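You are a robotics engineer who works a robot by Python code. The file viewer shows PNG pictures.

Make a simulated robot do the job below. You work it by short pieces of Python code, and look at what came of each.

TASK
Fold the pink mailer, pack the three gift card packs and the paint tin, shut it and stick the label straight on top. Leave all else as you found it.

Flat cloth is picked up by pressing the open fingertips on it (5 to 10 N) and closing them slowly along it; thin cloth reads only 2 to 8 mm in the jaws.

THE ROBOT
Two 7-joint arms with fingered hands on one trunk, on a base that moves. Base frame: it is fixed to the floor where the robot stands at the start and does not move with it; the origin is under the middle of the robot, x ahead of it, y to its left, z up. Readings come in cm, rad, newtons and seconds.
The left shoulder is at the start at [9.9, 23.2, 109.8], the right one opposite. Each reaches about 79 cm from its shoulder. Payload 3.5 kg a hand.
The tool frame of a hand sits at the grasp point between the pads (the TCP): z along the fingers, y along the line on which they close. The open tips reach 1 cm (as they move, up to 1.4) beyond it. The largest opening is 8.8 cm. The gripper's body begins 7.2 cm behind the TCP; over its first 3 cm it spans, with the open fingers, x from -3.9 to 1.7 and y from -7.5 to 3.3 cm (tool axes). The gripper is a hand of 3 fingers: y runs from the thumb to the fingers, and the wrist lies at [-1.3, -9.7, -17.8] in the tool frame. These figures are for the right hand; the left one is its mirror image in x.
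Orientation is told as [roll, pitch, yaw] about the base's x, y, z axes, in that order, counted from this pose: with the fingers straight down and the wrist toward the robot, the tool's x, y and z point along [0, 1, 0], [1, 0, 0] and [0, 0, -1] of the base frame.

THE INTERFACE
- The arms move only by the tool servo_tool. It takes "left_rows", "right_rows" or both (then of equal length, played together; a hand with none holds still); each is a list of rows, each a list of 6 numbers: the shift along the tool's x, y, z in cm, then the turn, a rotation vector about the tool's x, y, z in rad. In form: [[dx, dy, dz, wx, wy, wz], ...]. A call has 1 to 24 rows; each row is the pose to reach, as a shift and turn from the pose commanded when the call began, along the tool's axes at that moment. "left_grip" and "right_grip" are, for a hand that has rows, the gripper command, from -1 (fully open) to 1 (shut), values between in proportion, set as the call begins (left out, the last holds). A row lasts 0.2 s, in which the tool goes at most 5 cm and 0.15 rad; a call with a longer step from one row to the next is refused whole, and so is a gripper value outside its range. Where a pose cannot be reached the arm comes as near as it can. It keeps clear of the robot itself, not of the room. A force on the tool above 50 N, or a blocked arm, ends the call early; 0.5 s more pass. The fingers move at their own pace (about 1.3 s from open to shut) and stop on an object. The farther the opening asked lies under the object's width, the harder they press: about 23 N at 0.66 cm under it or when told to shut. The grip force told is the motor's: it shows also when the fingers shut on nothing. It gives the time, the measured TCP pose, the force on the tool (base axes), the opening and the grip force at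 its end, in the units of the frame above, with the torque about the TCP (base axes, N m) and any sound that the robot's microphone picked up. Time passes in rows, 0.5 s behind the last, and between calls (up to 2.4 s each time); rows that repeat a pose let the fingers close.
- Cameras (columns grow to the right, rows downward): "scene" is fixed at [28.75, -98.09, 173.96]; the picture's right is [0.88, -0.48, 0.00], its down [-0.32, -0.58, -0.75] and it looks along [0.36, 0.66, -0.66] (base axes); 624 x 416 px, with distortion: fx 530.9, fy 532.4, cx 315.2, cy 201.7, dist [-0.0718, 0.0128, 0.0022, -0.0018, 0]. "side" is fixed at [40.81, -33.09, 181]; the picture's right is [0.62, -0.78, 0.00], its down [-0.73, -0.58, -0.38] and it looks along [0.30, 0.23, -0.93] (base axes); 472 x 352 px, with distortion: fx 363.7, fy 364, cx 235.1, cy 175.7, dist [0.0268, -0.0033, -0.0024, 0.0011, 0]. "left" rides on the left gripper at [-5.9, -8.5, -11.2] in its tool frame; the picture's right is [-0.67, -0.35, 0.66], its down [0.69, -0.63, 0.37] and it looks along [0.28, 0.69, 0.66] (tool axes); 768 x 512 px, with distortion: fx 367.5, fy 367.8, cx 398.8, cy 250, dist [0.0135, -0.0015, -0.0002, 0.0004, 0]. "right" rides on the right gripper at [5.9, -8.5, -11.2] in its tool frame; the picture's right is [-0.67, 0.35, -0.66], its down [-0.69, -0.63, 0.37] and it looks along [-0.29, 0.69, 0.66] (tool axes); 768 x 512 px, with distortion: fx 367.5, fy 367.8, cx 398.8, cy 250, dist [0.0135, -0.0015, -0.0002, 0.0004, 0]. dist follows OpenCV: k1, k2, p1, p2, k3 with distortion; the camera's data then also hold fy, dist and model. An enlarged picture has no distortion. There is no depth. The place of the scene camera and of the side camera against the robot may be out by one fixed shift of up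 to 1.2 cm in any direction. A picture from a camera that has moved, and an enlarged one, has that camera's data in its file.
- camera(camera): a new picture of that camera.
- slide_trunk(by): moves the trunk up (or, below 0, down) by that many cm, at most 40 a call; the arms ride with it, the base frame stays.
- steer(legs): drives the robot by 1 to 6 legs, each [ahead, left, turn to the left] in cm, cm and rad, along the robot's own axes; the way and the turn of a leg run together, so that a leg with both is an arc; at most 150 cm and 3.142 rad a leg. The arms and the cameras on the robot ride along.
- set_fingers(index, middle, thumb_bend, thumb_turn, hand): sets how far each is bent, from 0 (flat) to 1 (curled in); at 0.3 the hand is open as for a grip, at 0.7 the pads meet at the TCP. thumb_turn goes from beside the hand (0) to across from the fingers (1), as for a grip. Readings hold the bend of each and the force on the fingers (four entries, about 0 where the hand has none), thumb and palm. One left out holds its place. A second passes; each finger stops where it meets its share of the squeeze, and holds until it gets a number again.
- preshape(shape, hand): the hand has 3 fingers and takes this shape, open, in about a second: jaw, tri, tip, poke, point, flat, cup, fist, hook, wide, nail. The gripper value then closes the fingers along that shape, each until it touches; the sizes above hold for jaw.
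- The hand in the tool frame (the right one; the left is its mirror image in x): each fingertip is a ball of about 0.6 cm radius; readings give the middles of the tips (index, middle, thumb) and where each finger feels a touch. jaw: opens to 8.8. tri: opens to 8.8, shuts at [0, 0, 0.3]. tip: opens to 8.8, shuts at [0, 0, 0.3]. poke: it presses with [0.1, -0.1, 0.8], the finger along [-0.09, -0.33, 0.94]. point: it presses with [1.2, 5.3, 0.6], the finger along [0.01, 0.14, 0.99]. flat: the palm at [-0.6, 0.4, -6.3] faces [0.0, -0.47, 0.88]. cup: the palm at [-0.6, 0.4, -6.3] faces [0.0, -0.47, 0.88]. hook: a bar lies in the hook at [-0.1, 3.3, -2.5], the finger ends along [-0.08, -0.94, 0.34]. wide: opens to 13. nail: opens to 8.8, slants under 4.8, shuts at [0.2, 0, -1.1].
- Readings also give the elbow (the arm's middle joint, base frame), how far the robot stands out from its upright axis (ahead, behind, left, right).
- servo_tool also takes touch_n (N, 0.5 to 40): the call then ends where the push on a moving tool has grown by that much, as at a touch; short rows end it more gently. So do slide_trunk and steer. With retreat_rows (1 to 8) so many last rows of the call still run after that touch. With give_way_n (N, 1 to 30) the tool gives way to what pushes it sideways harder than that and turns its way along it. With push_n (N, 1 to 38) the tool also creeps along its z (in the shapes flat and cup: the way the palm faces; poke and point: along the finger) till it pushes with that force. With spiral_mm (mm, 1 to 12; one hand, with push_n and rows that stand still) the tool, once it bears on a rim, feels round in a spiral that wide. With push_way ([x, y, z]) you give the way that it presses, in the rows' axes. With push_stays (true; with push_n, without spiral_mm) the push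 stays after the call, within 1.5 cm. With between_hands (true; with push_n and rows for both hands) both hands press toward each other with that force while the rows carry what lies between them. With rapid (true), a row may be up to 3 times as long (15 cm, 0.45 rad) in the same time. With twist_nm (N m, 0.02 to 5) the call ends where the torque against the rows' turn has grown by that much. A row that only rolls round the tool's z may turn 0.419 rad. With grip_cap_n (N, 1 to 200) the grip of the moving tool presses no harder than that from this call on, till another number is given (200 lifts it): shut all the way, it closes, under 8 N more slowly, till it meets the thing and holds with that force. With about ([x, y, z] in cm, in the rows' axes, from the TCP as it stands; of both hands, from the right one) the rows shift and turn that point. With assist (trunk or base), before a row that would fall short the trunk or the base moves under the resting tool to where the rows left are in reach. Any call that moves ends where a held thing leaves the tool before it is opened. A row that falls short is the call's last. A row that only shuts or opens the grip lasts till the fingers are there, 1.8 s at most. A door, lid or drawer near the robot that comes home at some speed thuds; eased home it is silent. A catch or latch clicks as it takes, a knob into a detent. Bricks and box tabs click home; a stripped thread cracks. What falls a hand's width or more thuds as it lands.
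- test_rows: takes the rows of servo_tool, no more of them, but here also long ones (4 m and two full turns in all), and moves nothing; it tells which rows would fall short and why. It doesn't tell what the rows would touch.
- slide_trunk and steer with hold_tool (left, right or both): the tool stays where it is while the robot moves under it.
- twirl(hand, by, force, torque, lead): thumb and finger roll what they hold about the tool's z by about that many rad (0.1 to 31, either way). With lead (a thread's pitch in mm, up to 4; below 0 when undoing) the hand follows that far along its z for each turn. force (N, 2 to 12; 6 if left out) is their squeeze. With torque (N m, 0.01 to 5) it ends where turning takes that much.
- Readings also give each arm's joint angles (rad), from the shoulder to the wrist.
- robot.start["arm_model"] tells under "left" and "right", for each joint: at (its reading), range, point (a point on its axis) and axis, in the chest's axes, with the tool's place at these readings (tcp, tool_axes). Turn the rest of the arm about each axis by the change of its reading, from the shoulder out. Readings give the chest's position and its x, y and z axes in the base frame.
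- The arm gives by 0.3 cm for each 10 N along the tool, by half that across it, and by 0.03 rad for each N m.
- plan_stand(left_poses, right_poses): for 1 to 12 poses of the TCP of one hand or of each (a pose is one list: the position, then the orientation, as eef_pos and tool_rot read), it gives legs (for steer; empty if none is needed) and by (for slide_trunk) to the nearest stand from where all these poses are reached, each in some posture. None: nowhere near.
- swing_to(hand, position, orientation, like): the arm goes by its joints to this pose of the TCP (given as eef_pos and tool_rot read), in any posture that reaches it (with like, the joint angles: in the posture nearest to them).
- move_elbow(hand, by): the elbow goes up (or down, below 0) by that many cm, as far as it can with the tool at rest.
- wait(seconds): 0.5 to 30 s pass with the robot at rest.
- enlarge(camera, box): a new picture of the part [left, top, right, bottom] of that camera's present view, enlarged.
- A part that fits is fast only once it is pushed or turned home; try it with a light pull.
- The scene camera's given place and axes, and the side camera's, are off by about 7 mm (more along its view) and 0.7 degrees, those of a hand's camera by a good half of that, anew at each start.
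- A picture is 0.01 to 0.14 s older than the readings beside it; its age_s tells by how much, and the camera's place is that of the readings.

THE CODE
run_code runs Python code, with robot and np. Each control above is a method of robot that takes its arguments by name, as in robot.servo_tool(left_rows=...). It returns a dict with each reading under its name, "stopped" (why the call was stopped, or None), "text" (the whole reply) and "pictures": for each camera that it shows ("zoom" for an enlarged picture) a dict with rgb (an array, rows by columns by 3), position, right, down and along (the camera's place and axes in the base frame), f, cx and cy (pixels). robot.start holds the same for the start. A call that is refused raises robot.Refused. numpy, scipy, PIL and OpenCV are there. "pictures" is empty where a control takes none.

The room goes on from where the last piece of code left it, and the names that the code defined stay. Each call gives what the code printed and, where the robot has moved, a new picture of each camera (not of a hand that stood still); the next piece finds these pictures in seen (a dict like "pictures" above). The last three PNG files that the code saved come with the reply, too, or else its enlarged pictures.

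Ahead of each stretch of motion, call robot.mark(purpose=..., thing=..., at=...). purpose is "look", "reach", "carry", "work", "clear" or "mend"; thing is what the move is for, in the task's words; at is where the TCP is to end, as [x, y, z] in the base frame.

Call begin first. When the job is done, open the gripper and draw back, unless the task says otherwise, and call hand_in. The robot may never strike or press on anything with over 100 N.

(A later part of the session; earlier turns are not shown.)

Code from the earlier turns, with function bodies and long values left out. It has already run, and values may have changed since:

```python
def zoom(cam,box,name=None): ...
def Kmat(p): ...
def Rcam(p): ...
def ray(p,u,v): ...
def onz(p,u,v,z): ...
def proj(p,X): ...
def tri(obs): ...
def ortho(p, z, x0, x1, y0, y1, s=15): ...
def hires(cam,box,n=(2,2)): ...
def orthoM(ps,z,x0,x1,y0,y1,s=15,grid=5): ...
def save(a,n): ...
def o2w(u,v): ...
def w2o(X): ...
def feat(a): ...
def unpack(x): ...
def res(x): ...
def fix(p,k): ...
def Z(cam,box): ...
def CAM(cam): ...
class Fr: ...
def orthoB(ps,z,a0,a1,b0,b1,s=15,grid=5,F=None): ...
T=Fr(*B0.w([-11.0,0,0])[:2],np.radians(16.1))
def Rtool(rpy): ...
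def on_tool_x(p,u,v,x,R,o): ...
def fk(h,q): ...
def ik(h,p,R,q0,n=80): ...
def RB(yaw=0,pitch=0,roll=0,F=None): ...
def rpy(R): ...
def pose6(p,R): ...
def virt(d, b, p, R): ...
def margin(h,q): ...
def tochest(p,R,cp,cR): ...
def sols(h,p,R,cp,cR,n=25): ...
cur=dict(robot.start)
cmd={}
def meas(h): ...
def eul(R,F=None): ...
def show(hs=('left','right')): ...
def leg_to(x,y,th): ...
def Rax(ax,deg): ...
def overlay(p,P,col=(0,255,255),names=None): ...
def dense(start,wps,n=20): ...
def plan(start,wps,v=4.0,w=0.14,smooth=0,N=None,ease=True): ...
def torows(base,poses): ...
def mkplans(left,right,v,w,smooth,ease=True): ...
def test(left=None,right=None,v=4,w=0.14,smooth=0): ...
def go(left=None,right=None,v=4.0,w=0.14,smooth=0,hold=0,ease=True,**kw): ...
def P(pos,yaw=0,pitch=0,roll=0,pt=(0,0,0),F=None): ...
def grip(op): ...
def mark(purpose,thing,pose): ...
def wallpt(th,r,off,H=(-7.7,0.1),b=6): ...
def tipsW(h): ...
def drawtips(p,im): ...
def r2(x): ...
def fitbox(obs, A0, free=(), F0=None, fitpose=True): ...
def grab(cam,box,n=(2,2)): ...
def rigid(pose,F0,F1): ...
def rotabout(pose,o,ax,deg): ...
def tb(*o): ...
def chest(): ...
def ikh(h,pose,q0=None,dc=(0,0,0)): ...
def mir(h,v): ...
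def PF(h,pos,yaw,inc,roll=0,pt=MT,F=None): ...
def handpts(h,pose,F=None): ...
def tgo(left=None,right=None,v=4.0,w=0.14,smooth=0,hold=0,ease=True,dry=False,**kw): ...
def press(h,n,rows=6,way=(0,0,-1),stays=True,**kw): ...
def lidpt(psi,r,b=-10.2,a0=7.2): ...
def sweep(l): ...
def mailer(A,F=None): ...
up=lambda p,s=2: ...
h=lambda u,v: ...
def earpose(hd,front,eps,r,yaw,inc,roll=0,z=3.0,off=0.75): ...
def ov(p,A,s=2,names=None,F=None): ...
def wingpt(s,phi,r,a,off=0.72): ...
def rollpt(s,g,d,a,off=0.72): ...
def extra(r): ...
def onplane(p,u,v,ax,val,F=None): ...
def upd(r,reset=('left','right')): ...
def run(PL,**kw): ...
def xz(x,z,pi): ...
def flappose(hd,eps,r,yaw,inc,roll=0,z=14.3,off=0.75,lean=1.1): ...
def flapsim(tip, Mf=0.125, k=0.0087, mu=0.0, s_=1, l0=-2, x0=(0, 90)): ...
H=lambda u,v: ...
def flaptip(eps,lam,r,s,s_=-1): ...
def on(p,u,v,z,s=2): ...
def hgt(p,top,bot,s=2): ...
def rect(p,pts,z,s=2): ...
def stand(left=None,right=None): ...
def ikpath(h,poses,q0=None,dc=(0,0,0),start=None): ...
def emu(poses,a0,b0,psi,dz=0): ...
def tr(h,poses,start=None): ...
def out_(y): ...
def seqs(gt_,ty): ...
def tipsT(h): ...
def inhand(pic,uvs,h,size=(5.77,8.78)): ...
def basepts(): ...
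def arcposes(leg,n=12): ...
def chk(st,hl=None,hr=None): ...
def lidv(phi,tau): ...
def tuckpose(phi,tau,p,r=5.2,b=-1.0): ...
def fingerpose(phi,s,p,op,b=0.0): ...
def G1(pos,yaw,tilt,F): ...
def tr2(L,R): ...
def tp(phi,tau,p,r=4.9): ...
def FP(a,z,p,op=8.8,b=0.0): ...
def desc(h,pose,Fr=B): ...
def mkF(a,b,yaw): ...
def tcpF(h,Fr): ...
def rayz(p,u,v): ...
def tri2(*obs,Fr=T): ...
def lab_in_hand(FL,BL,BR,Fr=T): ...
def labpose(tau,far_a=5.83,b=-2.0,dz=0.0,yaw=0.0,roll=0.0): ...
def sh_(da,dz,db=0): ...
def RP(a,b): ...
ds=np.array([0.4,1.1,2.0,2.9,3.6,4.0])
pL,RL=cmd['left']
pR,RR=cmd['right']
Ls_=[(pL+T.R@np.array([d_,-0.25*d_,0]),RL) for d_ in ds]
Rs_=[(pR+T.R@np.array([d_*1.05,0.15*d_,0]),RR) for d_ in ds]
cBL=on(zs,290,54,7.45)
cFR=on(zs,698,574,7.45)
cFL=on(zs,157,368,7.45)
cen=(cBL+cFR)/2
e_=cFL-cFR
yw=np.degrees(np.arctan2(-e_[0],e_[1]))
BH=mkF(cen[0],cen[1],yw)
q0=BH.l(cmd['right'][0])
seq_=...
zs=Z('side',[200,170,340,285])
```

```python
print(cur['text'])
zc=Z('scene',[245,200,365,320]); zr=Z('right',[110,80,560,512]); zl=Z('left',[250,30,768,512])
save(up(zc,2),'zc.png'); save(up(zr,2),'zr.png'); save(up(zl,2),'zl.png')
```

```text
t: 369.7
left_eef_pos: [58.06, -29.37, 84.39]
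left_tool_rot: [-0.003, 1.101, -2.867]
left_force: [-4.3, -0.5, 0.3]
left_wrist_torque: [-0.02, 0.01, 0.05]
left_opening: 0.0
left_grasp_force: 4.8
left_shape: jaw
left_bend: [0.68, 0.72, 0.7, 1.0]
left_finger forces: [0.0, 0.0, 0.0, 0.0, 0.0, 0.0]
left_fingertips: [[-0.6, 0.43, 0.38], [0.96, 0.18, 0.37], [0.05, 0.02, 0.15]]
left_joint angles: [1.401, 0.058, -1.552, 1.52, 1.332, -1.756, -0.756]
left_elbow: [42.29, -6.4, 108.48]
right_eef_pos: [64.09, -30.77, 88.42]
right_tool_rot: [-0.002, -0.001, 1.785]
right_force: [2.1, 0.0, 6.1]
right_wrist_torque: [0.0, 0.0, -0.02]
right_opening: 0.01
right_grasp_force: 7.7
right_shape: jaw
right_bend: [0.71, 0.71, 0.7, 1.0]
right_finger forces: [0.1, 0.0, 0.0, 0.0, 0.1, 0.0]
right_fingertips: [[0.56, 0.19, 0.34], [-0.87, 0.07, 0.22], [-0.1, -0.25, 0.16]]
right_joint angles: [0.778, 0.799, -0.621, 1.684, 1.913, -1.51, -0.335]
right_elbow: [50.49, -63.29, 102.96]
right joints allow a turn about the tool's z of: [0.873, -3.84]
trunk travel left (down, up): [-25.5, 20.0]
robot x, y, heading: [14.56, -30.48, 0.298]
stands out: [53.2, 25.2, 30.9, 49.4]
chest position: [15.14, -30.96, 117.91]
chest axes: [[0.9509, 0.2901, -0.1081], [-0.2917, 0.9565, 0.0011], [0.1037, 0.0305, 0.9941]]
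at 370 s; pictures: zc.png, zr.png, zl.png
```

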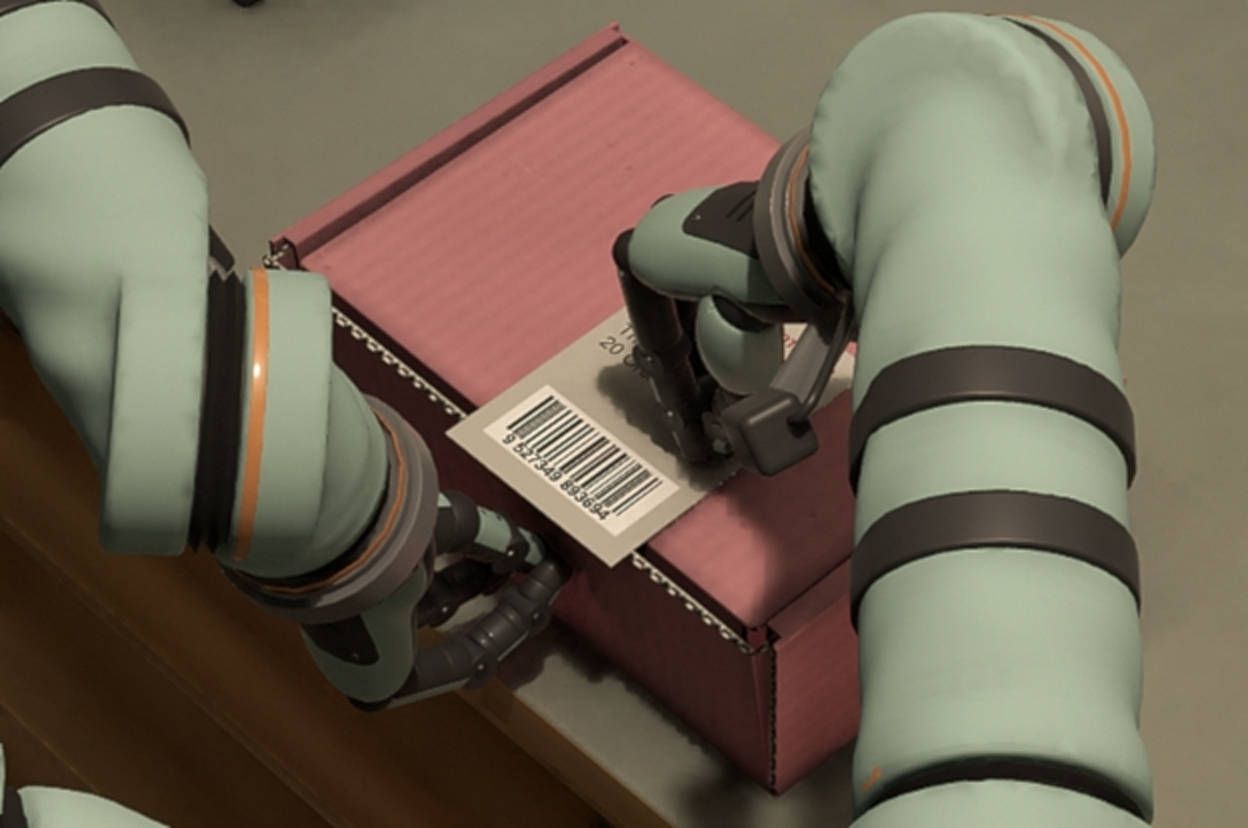

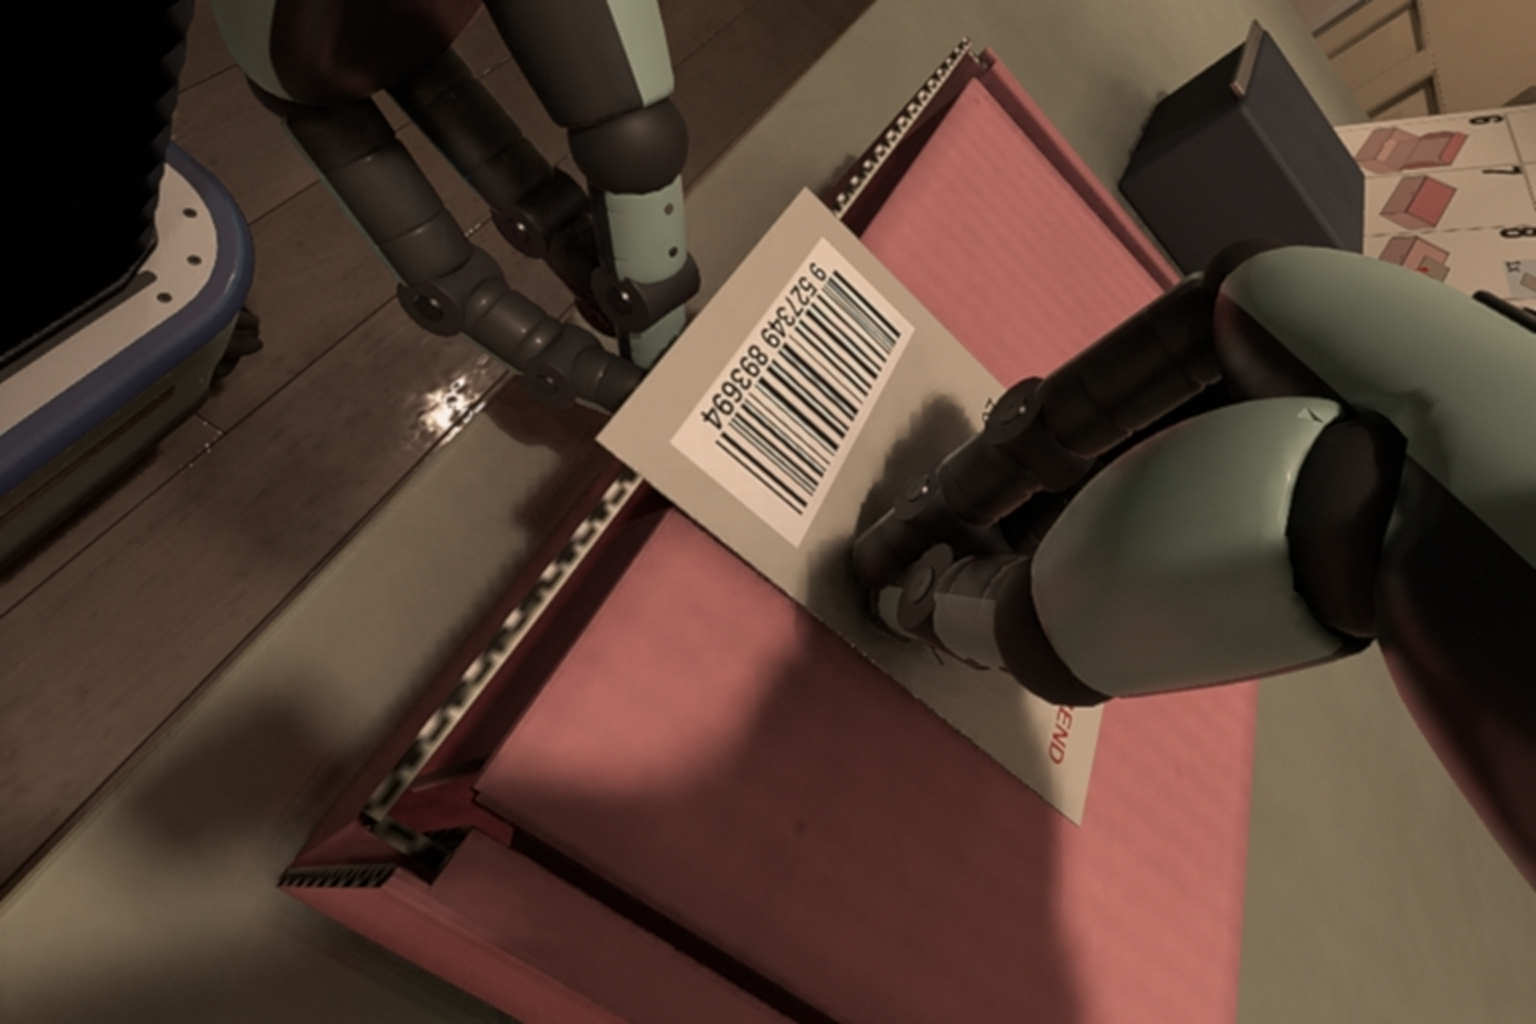

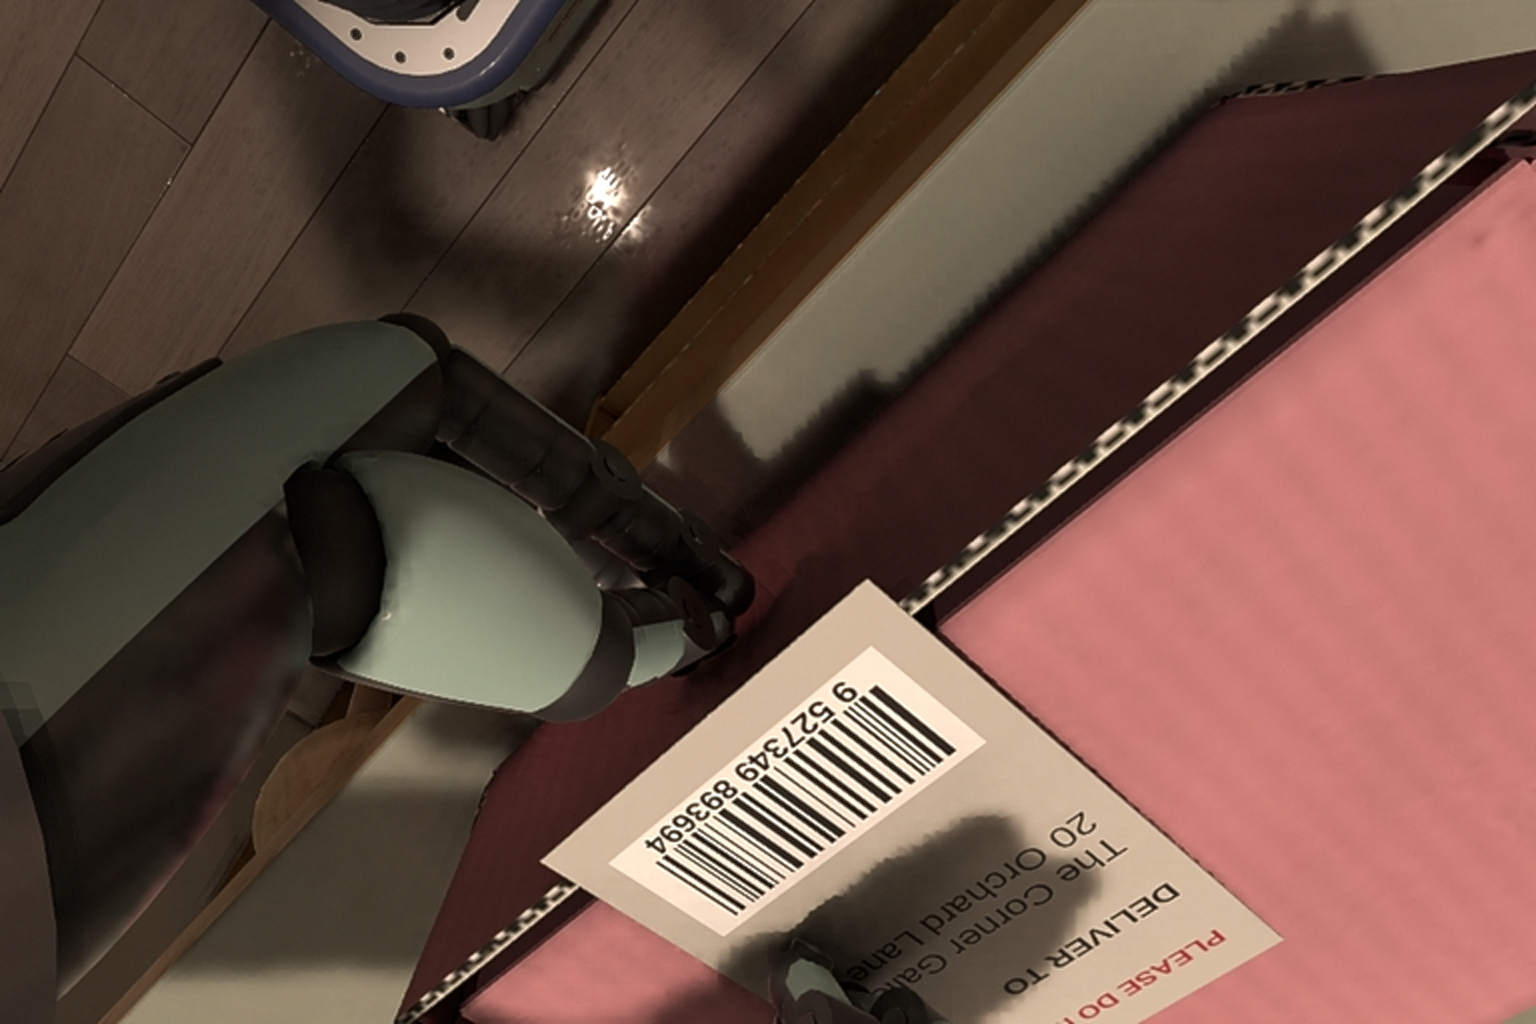

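```python
zs=Z('side',[200,170,340,285])
cBL=tri2((zs,307,44),(zc,615,22))[0]; cFL=tri2((zs,163,355),(zc,268,240))[0]; cBR=on(zs,812,247,7.5); cFR=on(zs,697,580,7.45)
print(cBL,cFL,cBR,cFR)
cen=(cBL+cFR+cFL+cBR)/4; e_=(cFL-cFR+cBL-cBR); yw=np.degrees(np.arctan2(-e_[0],e_[1])); print(cen,yw)
BH=mkF(cen[0],cen[1],yw)
LFL=tri2((zs,379,482),(zc,444,433),(zl,867,578),Fr=BH); LFR=tri2((zs,550,555),(zc,611,568),(zl,540,861),Fr=BH); LBL=tri2((zs,478,241),(zl,1283,939),Fr=BH); LBR=tri2((zs,641,308),(zr,1080,826),Fr=BH)
print(LFL,LFR,LBL,LBR,sep='\n')
print('wall FL',tri2((zs,172,371),(zc,266,262),(zr,966,41),Fr=BH))
print('wall FR',tri2((zs,681,589),(zc,757,652),(zr,368,817),Fr=BH))
print('lid FL',tri2((zs,192,361),(zc,298,263),(zr,976,80),Fr=BH))
print('lid FR',tri2((zs,668,564),(zc,751,627),(zr,476,790),Fr=BH))
print('base FR',tri2((zs,667,603),(zc,776,796),(zr,278,882),Fr=BH))
print('left tips',[np.round(BH.l(T.w(np.array(t_))),2) for t_ in tipsT('left')])
print('right tips',[np.round(BH.l(T.w(np.array(t_))),2) for t_ in tipsT('right')])
```

```text
[18.92 12.3   7.43] [ 3.22 12.65  7.52] [ 18.39 -11.64   7.5 ] [  2.91 -11.46   7.45]
[10.86  0.46  7.48] -0.9944461892401254
(array([-9.21,  1.54,  7.33]), [0.05, 0.03, 0.05])
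(array([-9.19, -6.14,  7.3 ]), [0.03, 0.02, 0.05])
(array([2.28, 1.53, 7.36]), [0.02, 0.02])
(array([ 2.31, -6.11,  7.33]), [0.07, 0.07])
wall FL (array([-8.24, 11.52,  7.19]), [0.07, 0.14, 0.15])
wall FR (array([ -8.29, -11.56,   7.36]), [0.04, 0.02, 0.05])
lid FL (array([-7.36, 10.95,  6.92]), [0.12, 0.14, 0.22])
lid FR (array([ -7.54, -10.73,   7.19]), [0.04, 0.13, 0.11])
base FR (array([ -7.7 , -11.91,   0.14]), [0.12, 0.09, 0.12])
left tips [array([-9.17, -1.17,  3.84]), array([-9.04, -2.73,  4.06]), array([-9.18, -1.82,  4.3 ])]
right tips [array([-4.39, -4.48,  8.08]), array([-2.97, -4.68,  8.2 ]), array([-3.75, -4.96,  8.26])]
at 370 s; pictures: 801_zoom.png
```

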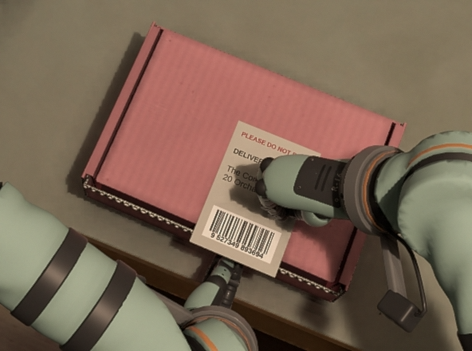

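```python
cmd['right']=meas('right')
up_=(cmd['right'][0]+BH.R@np.array([0.3,-3.0,3.2]),cmd['right'][1])
up0=(cmd['right'][0]+np.array([0,0,1.0]),cmd['right'][1])
hov=PF('right',[-2.5,-2.3,9.2],88,30,F=BH)
print(tr('right',[up0,up_,hov]), BH.l(hov[0]))
mark('mend','label',hov)
r=tgo(right=[up0,up_],v=1.6,w=0.1,smooth=1)
r=robot.preshape(shape='flat',hand='right'); upd(r,reset=())
show(['right']); print(r['right_fingertips'])
print(handpts('right',hov,BH))
for ro_ in (-6,6): print(ro_,handpts('right',PF('right',[-2.5,-2.3,9.2],88,30,roll=ro_,F=BH),BH))
zs=Z('side',[200,170,340,285]); save(up(zs,2),'zs.png')
```

```text
every row is in reach [ -3.64 -10.72   6.03]
>> ["right joints allow a turn about the tool's z of: [2.094, -3.84]"]
t 372.0 stopped: None []
right tcp [-2.72 -8.09 11.46] ypr [81.7 -0.1 -0.1] F [ 0.48 -0.71 -0.4 ] open 0.01 gf 0.0 ff [0.1, 0.2, 0.0, 0.0, 0.1, 0.0]
   tips [-2.47 -0.27 13.07] [-0.62 -0.   12.6 ] [-5.82 -3.04 15.24] q [ 0.8   0.89 -0.58  1.7   2.03 -1.56 -0.34] el [-27. -33.  25.]
[[0.87, 7.78, -1.6], [-0.92, 8.31, -1.13], [3.79, 4.56, -3.78]]
i[-4.3 -3.3  9. ] m[-2.4 -2.8  8.6] th[-7.3 -6.8 10.5] mcp[-3.6 -9.5 13. ] fl[ -2.6 -17.3  16.6] wr[ -2.8 -23.4  21.9] cam[ -9.9 -21.5  16.3]
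-6 i[-4.2 -3.4  8.8] m[-2.4 -2.8  8.6] th[-7.2 -7.  10.1] mcp[-3.6 -9.6 13. ] fl[ -2.5 -17.3  16.6] wr[ -2.8 -23.4  21.9] cam[ -9.5 -21.8  15.7]
6 i[-4.3 -3.2  9.1] m[-2.5 -2.8  8.6] th[-7.4 -6.5 11. ] mcp[-3.6 -9.5 13.1] fl[ -2.7 -17.3  16.5] wr[ -2.7 -23.4  21.8] cam[-10.2 -21.1  16.9]
at 372 s; pictures: scene, right, side, zs.png
```

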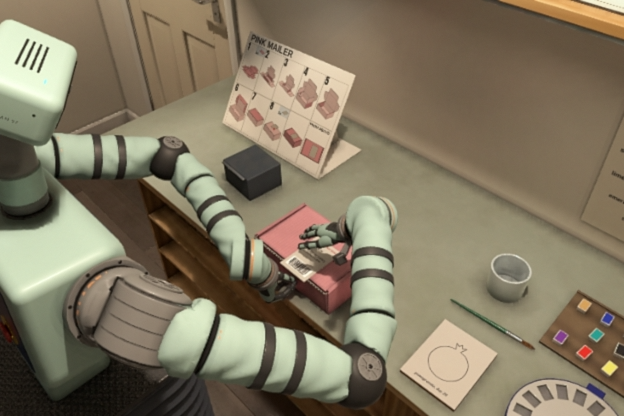

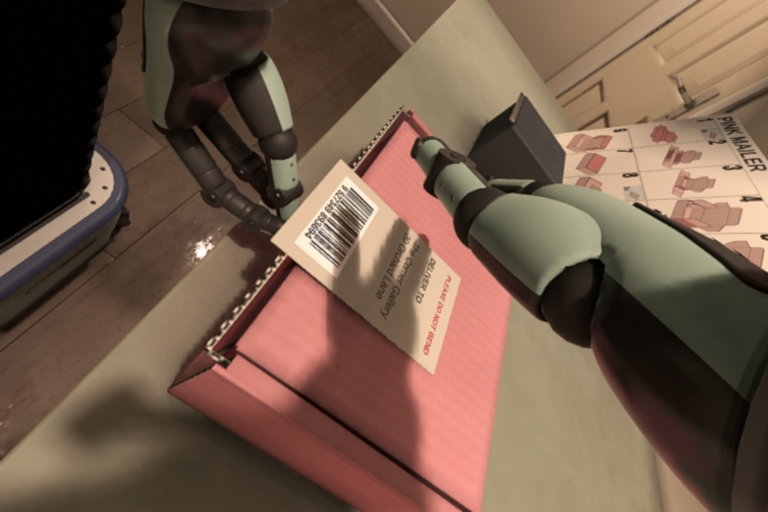

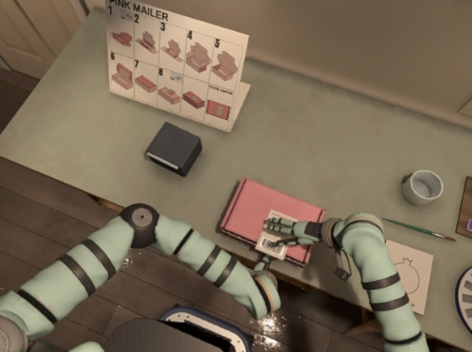

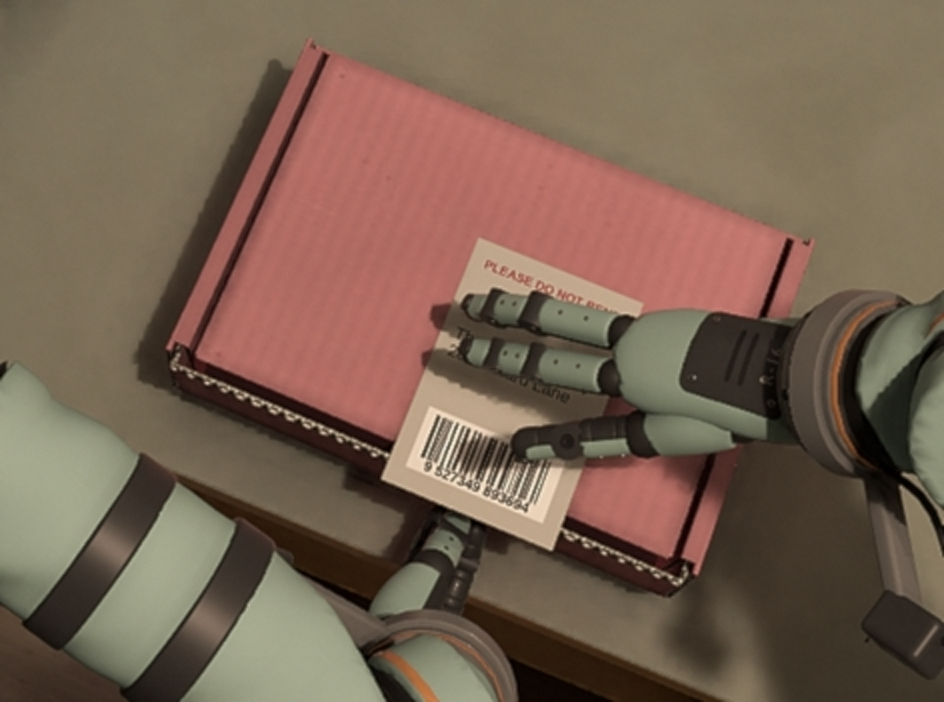

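```python
def boxfit(pic,cs,z=7.47):
    q=[on(pic,u,v,z) for u,v in cs]  # BL,BR,FR,FL
    cen=np.mean(q,0); e_=(q[3]-q[2]+q[0]-q[1]); yw=np.degrees(np.arctan2(-e_[0],e_[1])); print('box',cen[:2],round(yw,2)); return mkF(cen[0],cen[1],yw)
def labfit(pic,cs,Fr,zs_=None):
    q=[]
    for i,(u,v) in enumerate(cs):
        if u is None: q.append(None); continue
        z=7.3
        for _ in range(3):
            x=Fr.l(T.w(on(pic,u,v,z))); z=(7.25+0.034*x[0]) if zs_ is None else zs_
        q.append(x)
    print('label',[None if x is None else np.round(x[:2],2) for x in q])
    if q[0] is not None and q[2] is not None: print(' centre',np.round((q[0]+q[2])[:2]/2,2))
    if q[0] is not None and q[3] is not None: e_=q[0]-q[3]; print(' yaw long',round(np.degrees(np.arctan2(e_[1],e_[0])),2))
    if q[2] is not None and q[3] is not None: e_=q[3]-q[2]; print(' yaw short',round(np.degrees(np.arctan2(-e_[0],e_[1])),2))
    return q
BH=boxfit(zs,[(310,39),(815,242),(700,574),(166,348)])
labfit(zs,[(480,238),(643,304),(552,551),(381,479)],BH,7.33)
def PD(a,b,z): return PF('right',[a,b,z],88,28,roll=-6,F=BH)
cmd['right']=meas('right')
pth=[PD(-2.7,-2.1,9.3),PD(-2.7,-2.1,8.0)]
mark('mend','label',pth[-1])
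r=tgo(right=pth,v=1.5,w=0.08,smooth=0,hold=2)
show(['right']); print([np.round(BH.l(T.w(np.array(t_))),2) for t_ in tipsT('right')])
```

```text
box [11.15  0.43] -1.04
label [array([2.16, 1.51]), array([ 2.18, -6.05]), array([-9.26, -6.14]), array([-9.31,  1.5 ])]
 centre [-3.55 -2.32]
 yaw long 0.03
 yaw short 0.41
>> ["right joints allow a turn about the tool's z of: [2.443, -3.316]"]
t 374.3 stopped: None []
right tcp [ -2.36 -10.9    4.55] ypr [ 86.5 -11.8  -5.3] F [-0.33 -0.3   0.1 ] open 0.01 gf 0.1 ff [0.1, 0.6, 0.0, 0.1, 0.0, 0.0]
   tips [-3.07 -3.26  8.19] [-1.1  -2.61  8.15] [-6.07 -6.87  9.1 ] q [ 0.58  0.79 -0.43  1.52  2.09 -1.47 -0.84] el [-31. -32.  19.]
[array([-4.58, -3.03,  8.19]), array([-2.69, -2.18,  8.15]), array([-7.22, -6.9 ,  9.1 ])]
at 374 s; pictures: scene, right, side
```

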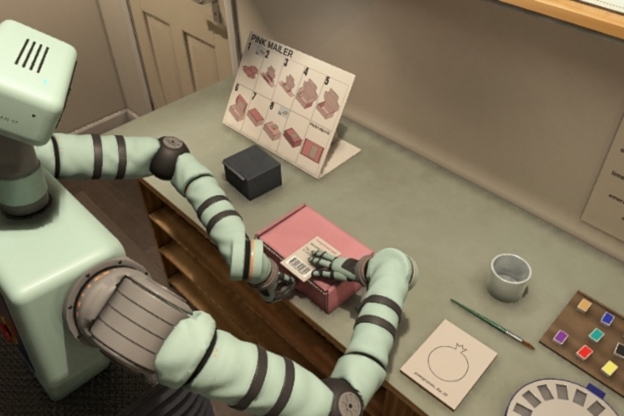

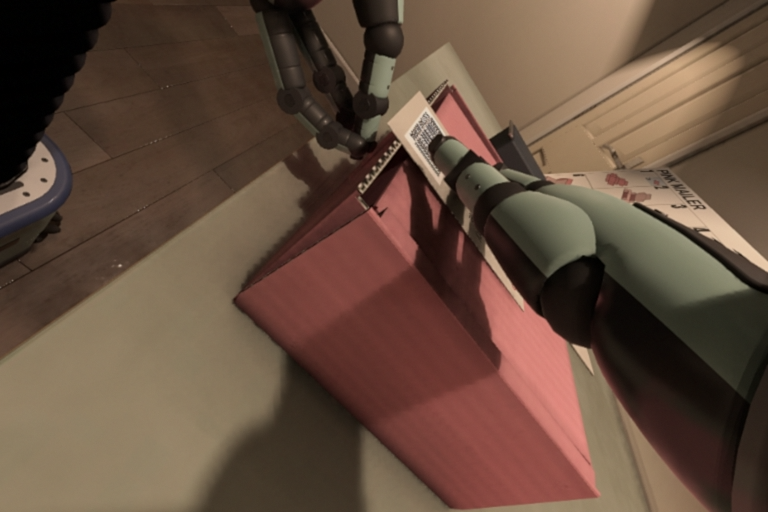

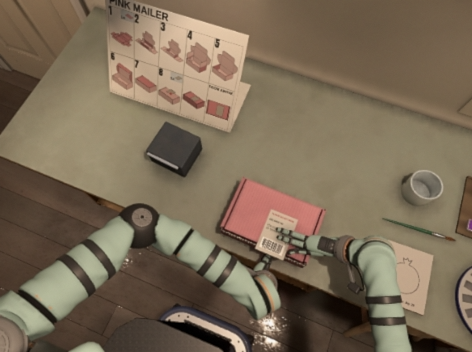

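```python
def PD(a,b,z,inc=30): return PF('right',[a,b,z],88,inc,roll=-6,F=BH)
seq_=[PD(-2.7,-2.1,7.8,29),PD(-2.7,-2.1,7.6),PD(-2.5,-2.1,7.6),PD(-2.15,-2.05,7.6),PD(-1.8,-2.0,7.6)]
mark('mend','label',seq_[-1])
r=run({'right':seq_})
show(['right']); print([np.round(BH.l(T.w(np.array(t_))),2) for t_ in tipsT('right')])
zs=Z('side',[200,170,340,285]); save(up(zs,2),'zs.png'); zl=Z('left',[250,30,768,512]); save(up(zl,2),'zl.png')
```

```text
>> ["right joints allow a turn about the tool's z of: [2.269, -3.316]"]
t 375.8 stopped: None []
right tcp [ -1.5  -10.87   4.57] ypr [ 87.  -10.4  -5.6] F [-2.91  1.63  4.3 ] open 8.05 gf 0.0 ff [1.6, 2.7, 0.1, 0.0, 0.1, 0.1]
   tips [-2.27 -3.15  8.02] [-0.57 -2.36  8.06] [-5.02 -6.62  8.96] q [ 0.61  0.79 -0.45  1.48  2.08 -1.49 -0.84] el [-30. -31.  20.]
[array([-3.8 , -2.84,  8.02]), array([-2.19, -1.88,  8.06]), array([-6.21, -6.56,  8.96])]
at 376 s; pictures: scene, right, side, zs.png, zl.png
```

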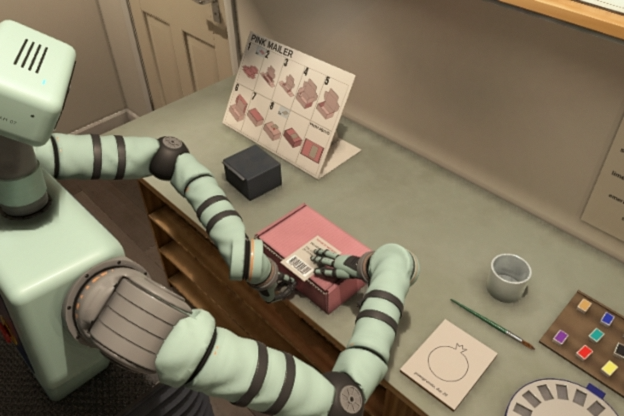

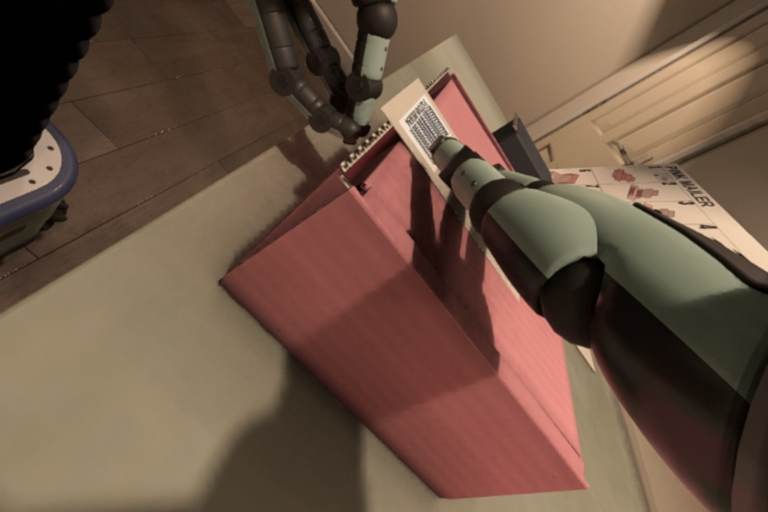

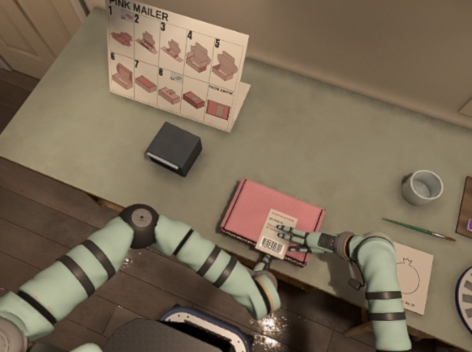

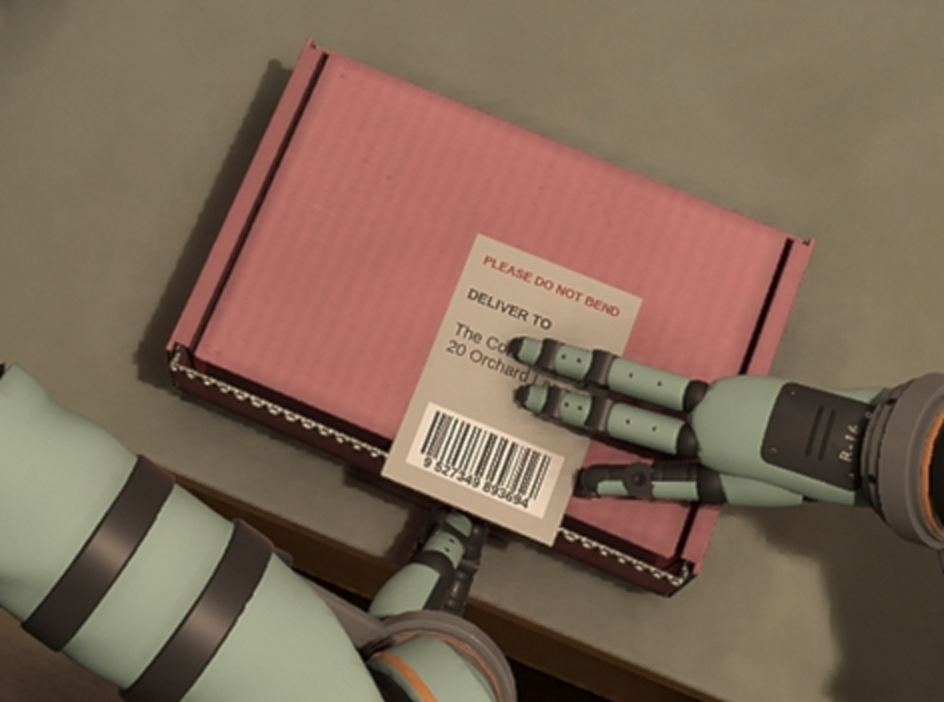

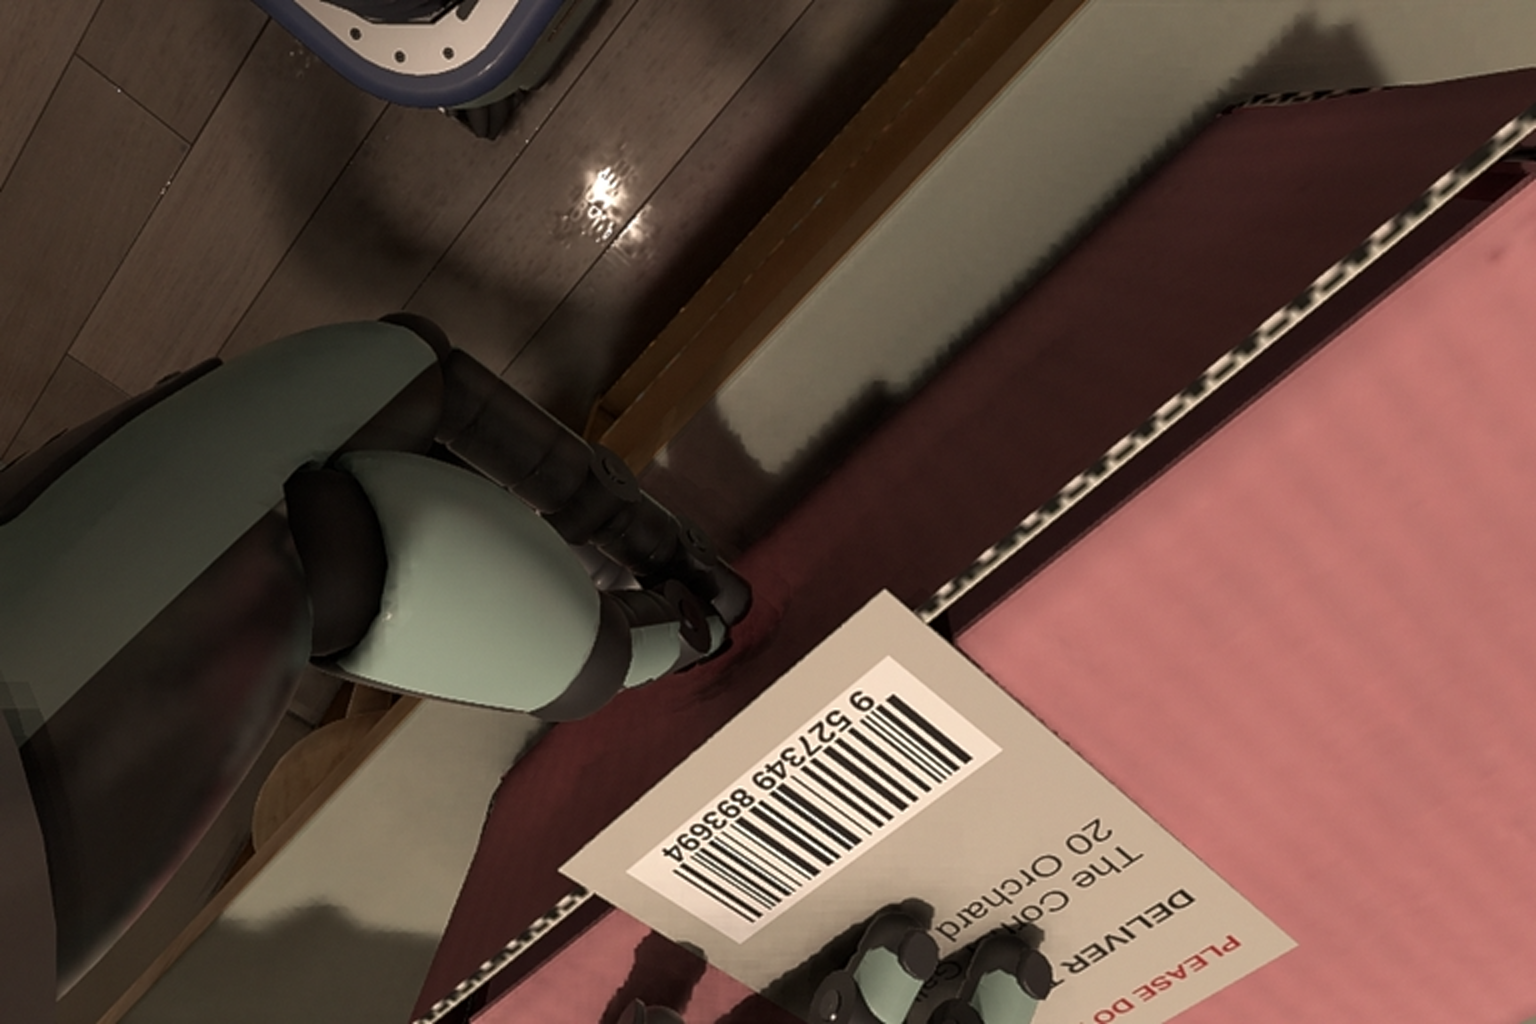

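```python
seq_=[PD(-1.8+d_,-2.0+0.06*d_,7.72) for d_ in (0.25,0.7,1.3,1.9,2.5,2.95,3.2)]
mark('mend','label',seq_[-1])
r=run({'right':seq_})
show(['right']); print([np.round(BH.l(T.w(np.array(t_))),2) for t_ in tipsT('right')])
zs=Z('side',[200,170,340,285]); save(up(zs,2),'zs.png'); zl=Z('left',[250,30,768,512]); save(up(zl,2),'zl.png')
```

```text
>> ["right joints allow a turn about the tool's z of: [2.618, -3.142]"]
t 378.2 stopped: None []
right tcp [  1.55 -11.01   4.59] ypr [ 87.  -10.4  -5.6] F [-2.12  0.9   4.4 ] open 8.05 gf 0.0 ff [1.5, 2.6, 0.0, 0.0, 0.0, 0.0]
   tips [ 0.75 -3.43  7.86] [ 2.66 -2.57  7.86] [-1.97 -6.76  8.98] q [ 0.71  0.73 -0.46  1.32  2.1  -1.52 -0.89] el [-28. -30.  21.]
[array([-0.78, -2.83,  7.86]), array([ 1.05, -1.79,  7.86]), array([-3.16, -6.4 ,  8.98])]
at 379 s; pictures: scene, right, side, zs.png, zl.png
```

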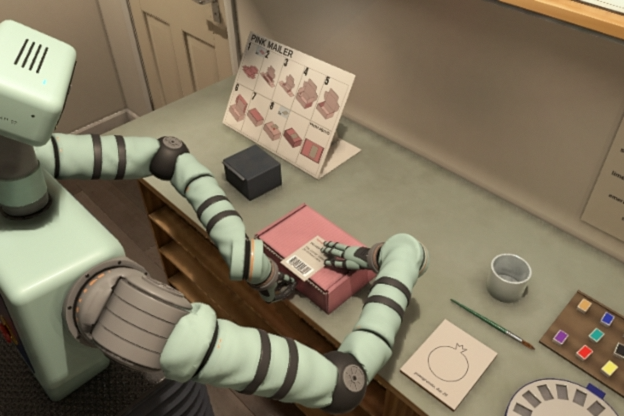

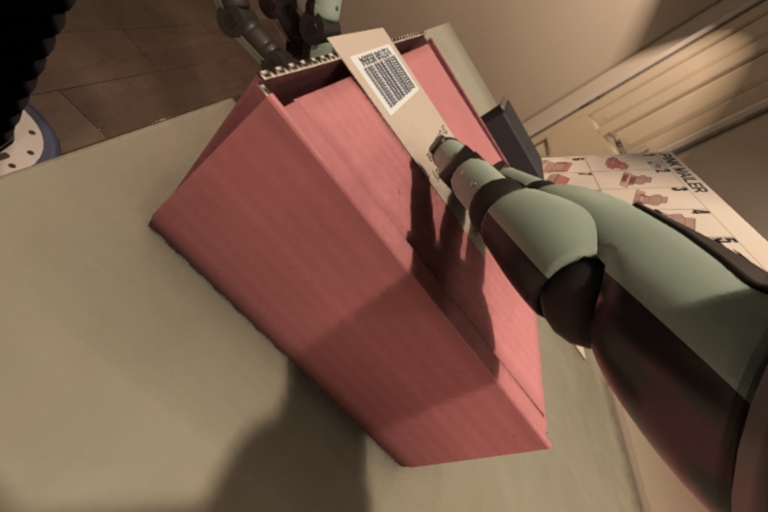

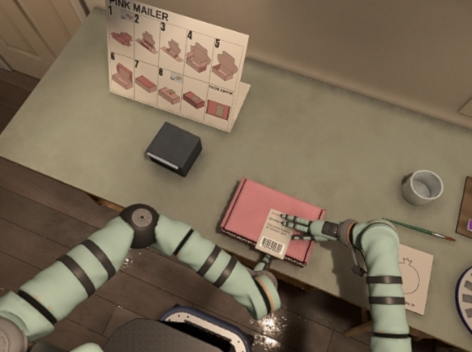

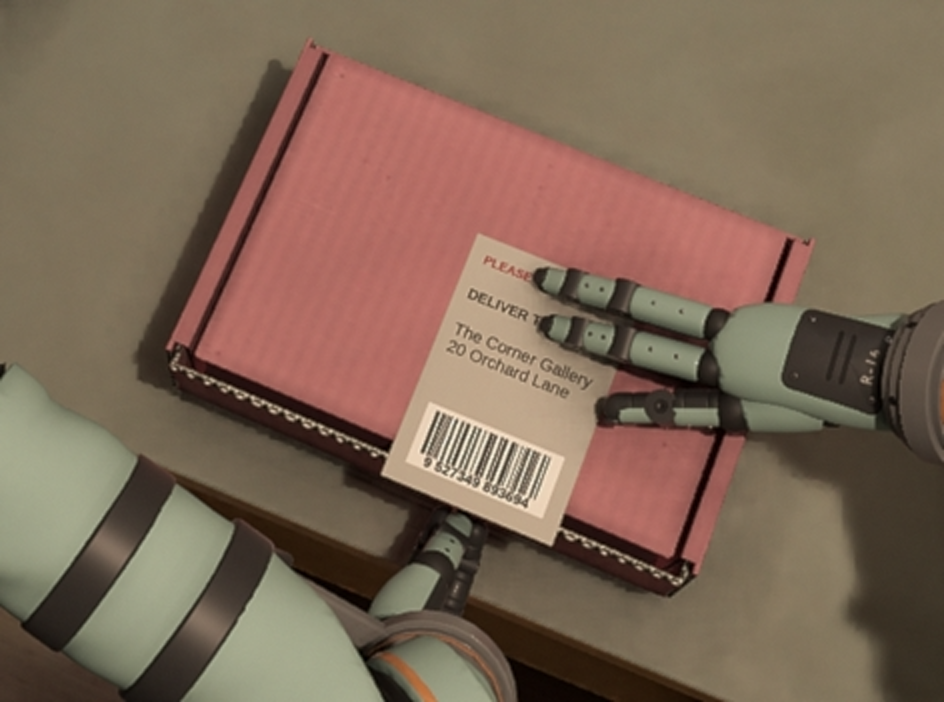

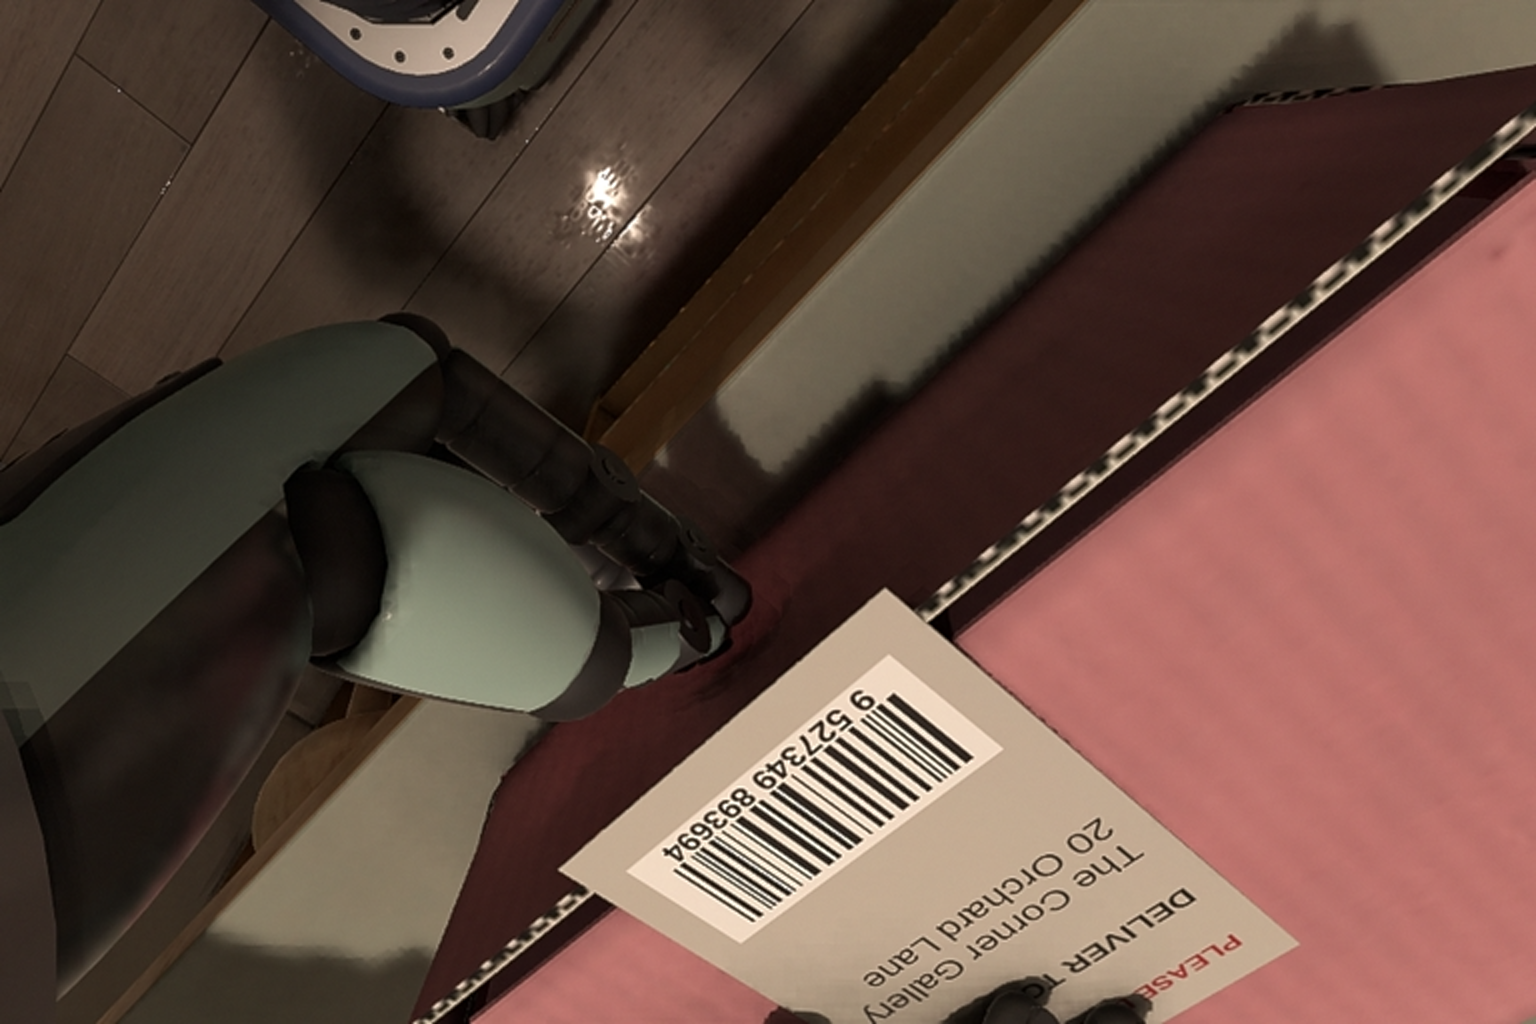

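```python
cmd['left']=meas('left'); print(BH.l(cmd['left'][0]))
Lp_=[G1([-11.9,-2.1,4.8],0,24,BH),G1([-12.0,-2.2,7.6],0,12,BH),G1([-9.3,-2.1,8.3],0,8,BH)]
print(tr('left',Lp_+[G1([-8,-2.1,11.5],0,15,BH),G1([-4.5,-2.1,10.5],0,22,BH)]))
mark('mend','label',Lp_[-1])
seq_=[G1([-10.6,-2.05,4.4],0,27,BH),G1([-11.7,-2.1,4.6],0,25,BH)]
r=run({'left':seq_})
r=tgo(left=Lp_[1:],v=1.0,w=0.07,smooth=1,hold=1,lg=grip(3.2),grip_cap_n=12)
show(); print([np.round(BH.l(T.w(np.array(t_))),2) for t_ in tipsT('left')])
zc=Z('scene',[255,225,345,305]); save(up(zc,2),'zc.png'); zr=Z('right',[200,0,480,200]); save(up(zr,2),'zr.png')
```

```text
[-9.47 -1.75  4.44]
every row is in reach
>> ["left joints allow a turn about the tool's z of: [0.698, -2.967]"]
>> ["left joints allow a turn about the tool's z of: [0.698, -3.142]"]
t 383.8 stopped: None []
left tcp [-8.01 -1.91  8.35] ypr [172.6  82.1  -1.6] F [ 0.63 -0.02  0.4 ] open 3.19 gf 0.2 ff [0.0, 0.0, 0.0, 0.0, 0.1, 0.1]
   tips [-7.93 -1.37  6.07] [-8.14 -2.76  6.07] [-7.49 -1.94 10.62] q [ 1.48  0.02 -1.67  1.63  1.18 -1.95 -0.46] el [-15.  24.  30.]
right tcp [  1.75 -11.     4.56] ypr [ 86.7 -10.3  -5.6] F [ 0.12 -0.26  3.4 ] open 8.05 gf 0.0 ff [0.3, 3.3, 0.1, 0.1, 0.1, 0.0]
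   tips [ 0.98 -3.39  7.96] [ 2.98 -2.53  7.93] [-1.74 -6.72  8.94] q [ 0.71  0.73 -0.46  1.32  2.1  -1.52 -0.89] el [-28. -30.  21.]
[array([-9.6 , -1.61,  6.07]), array([-9.68, -3.01,  6.07]), array([-9.12, -2.14, 10.62])]
at 384 s; pictures: scene, left, side, zc.png, zr.png
```

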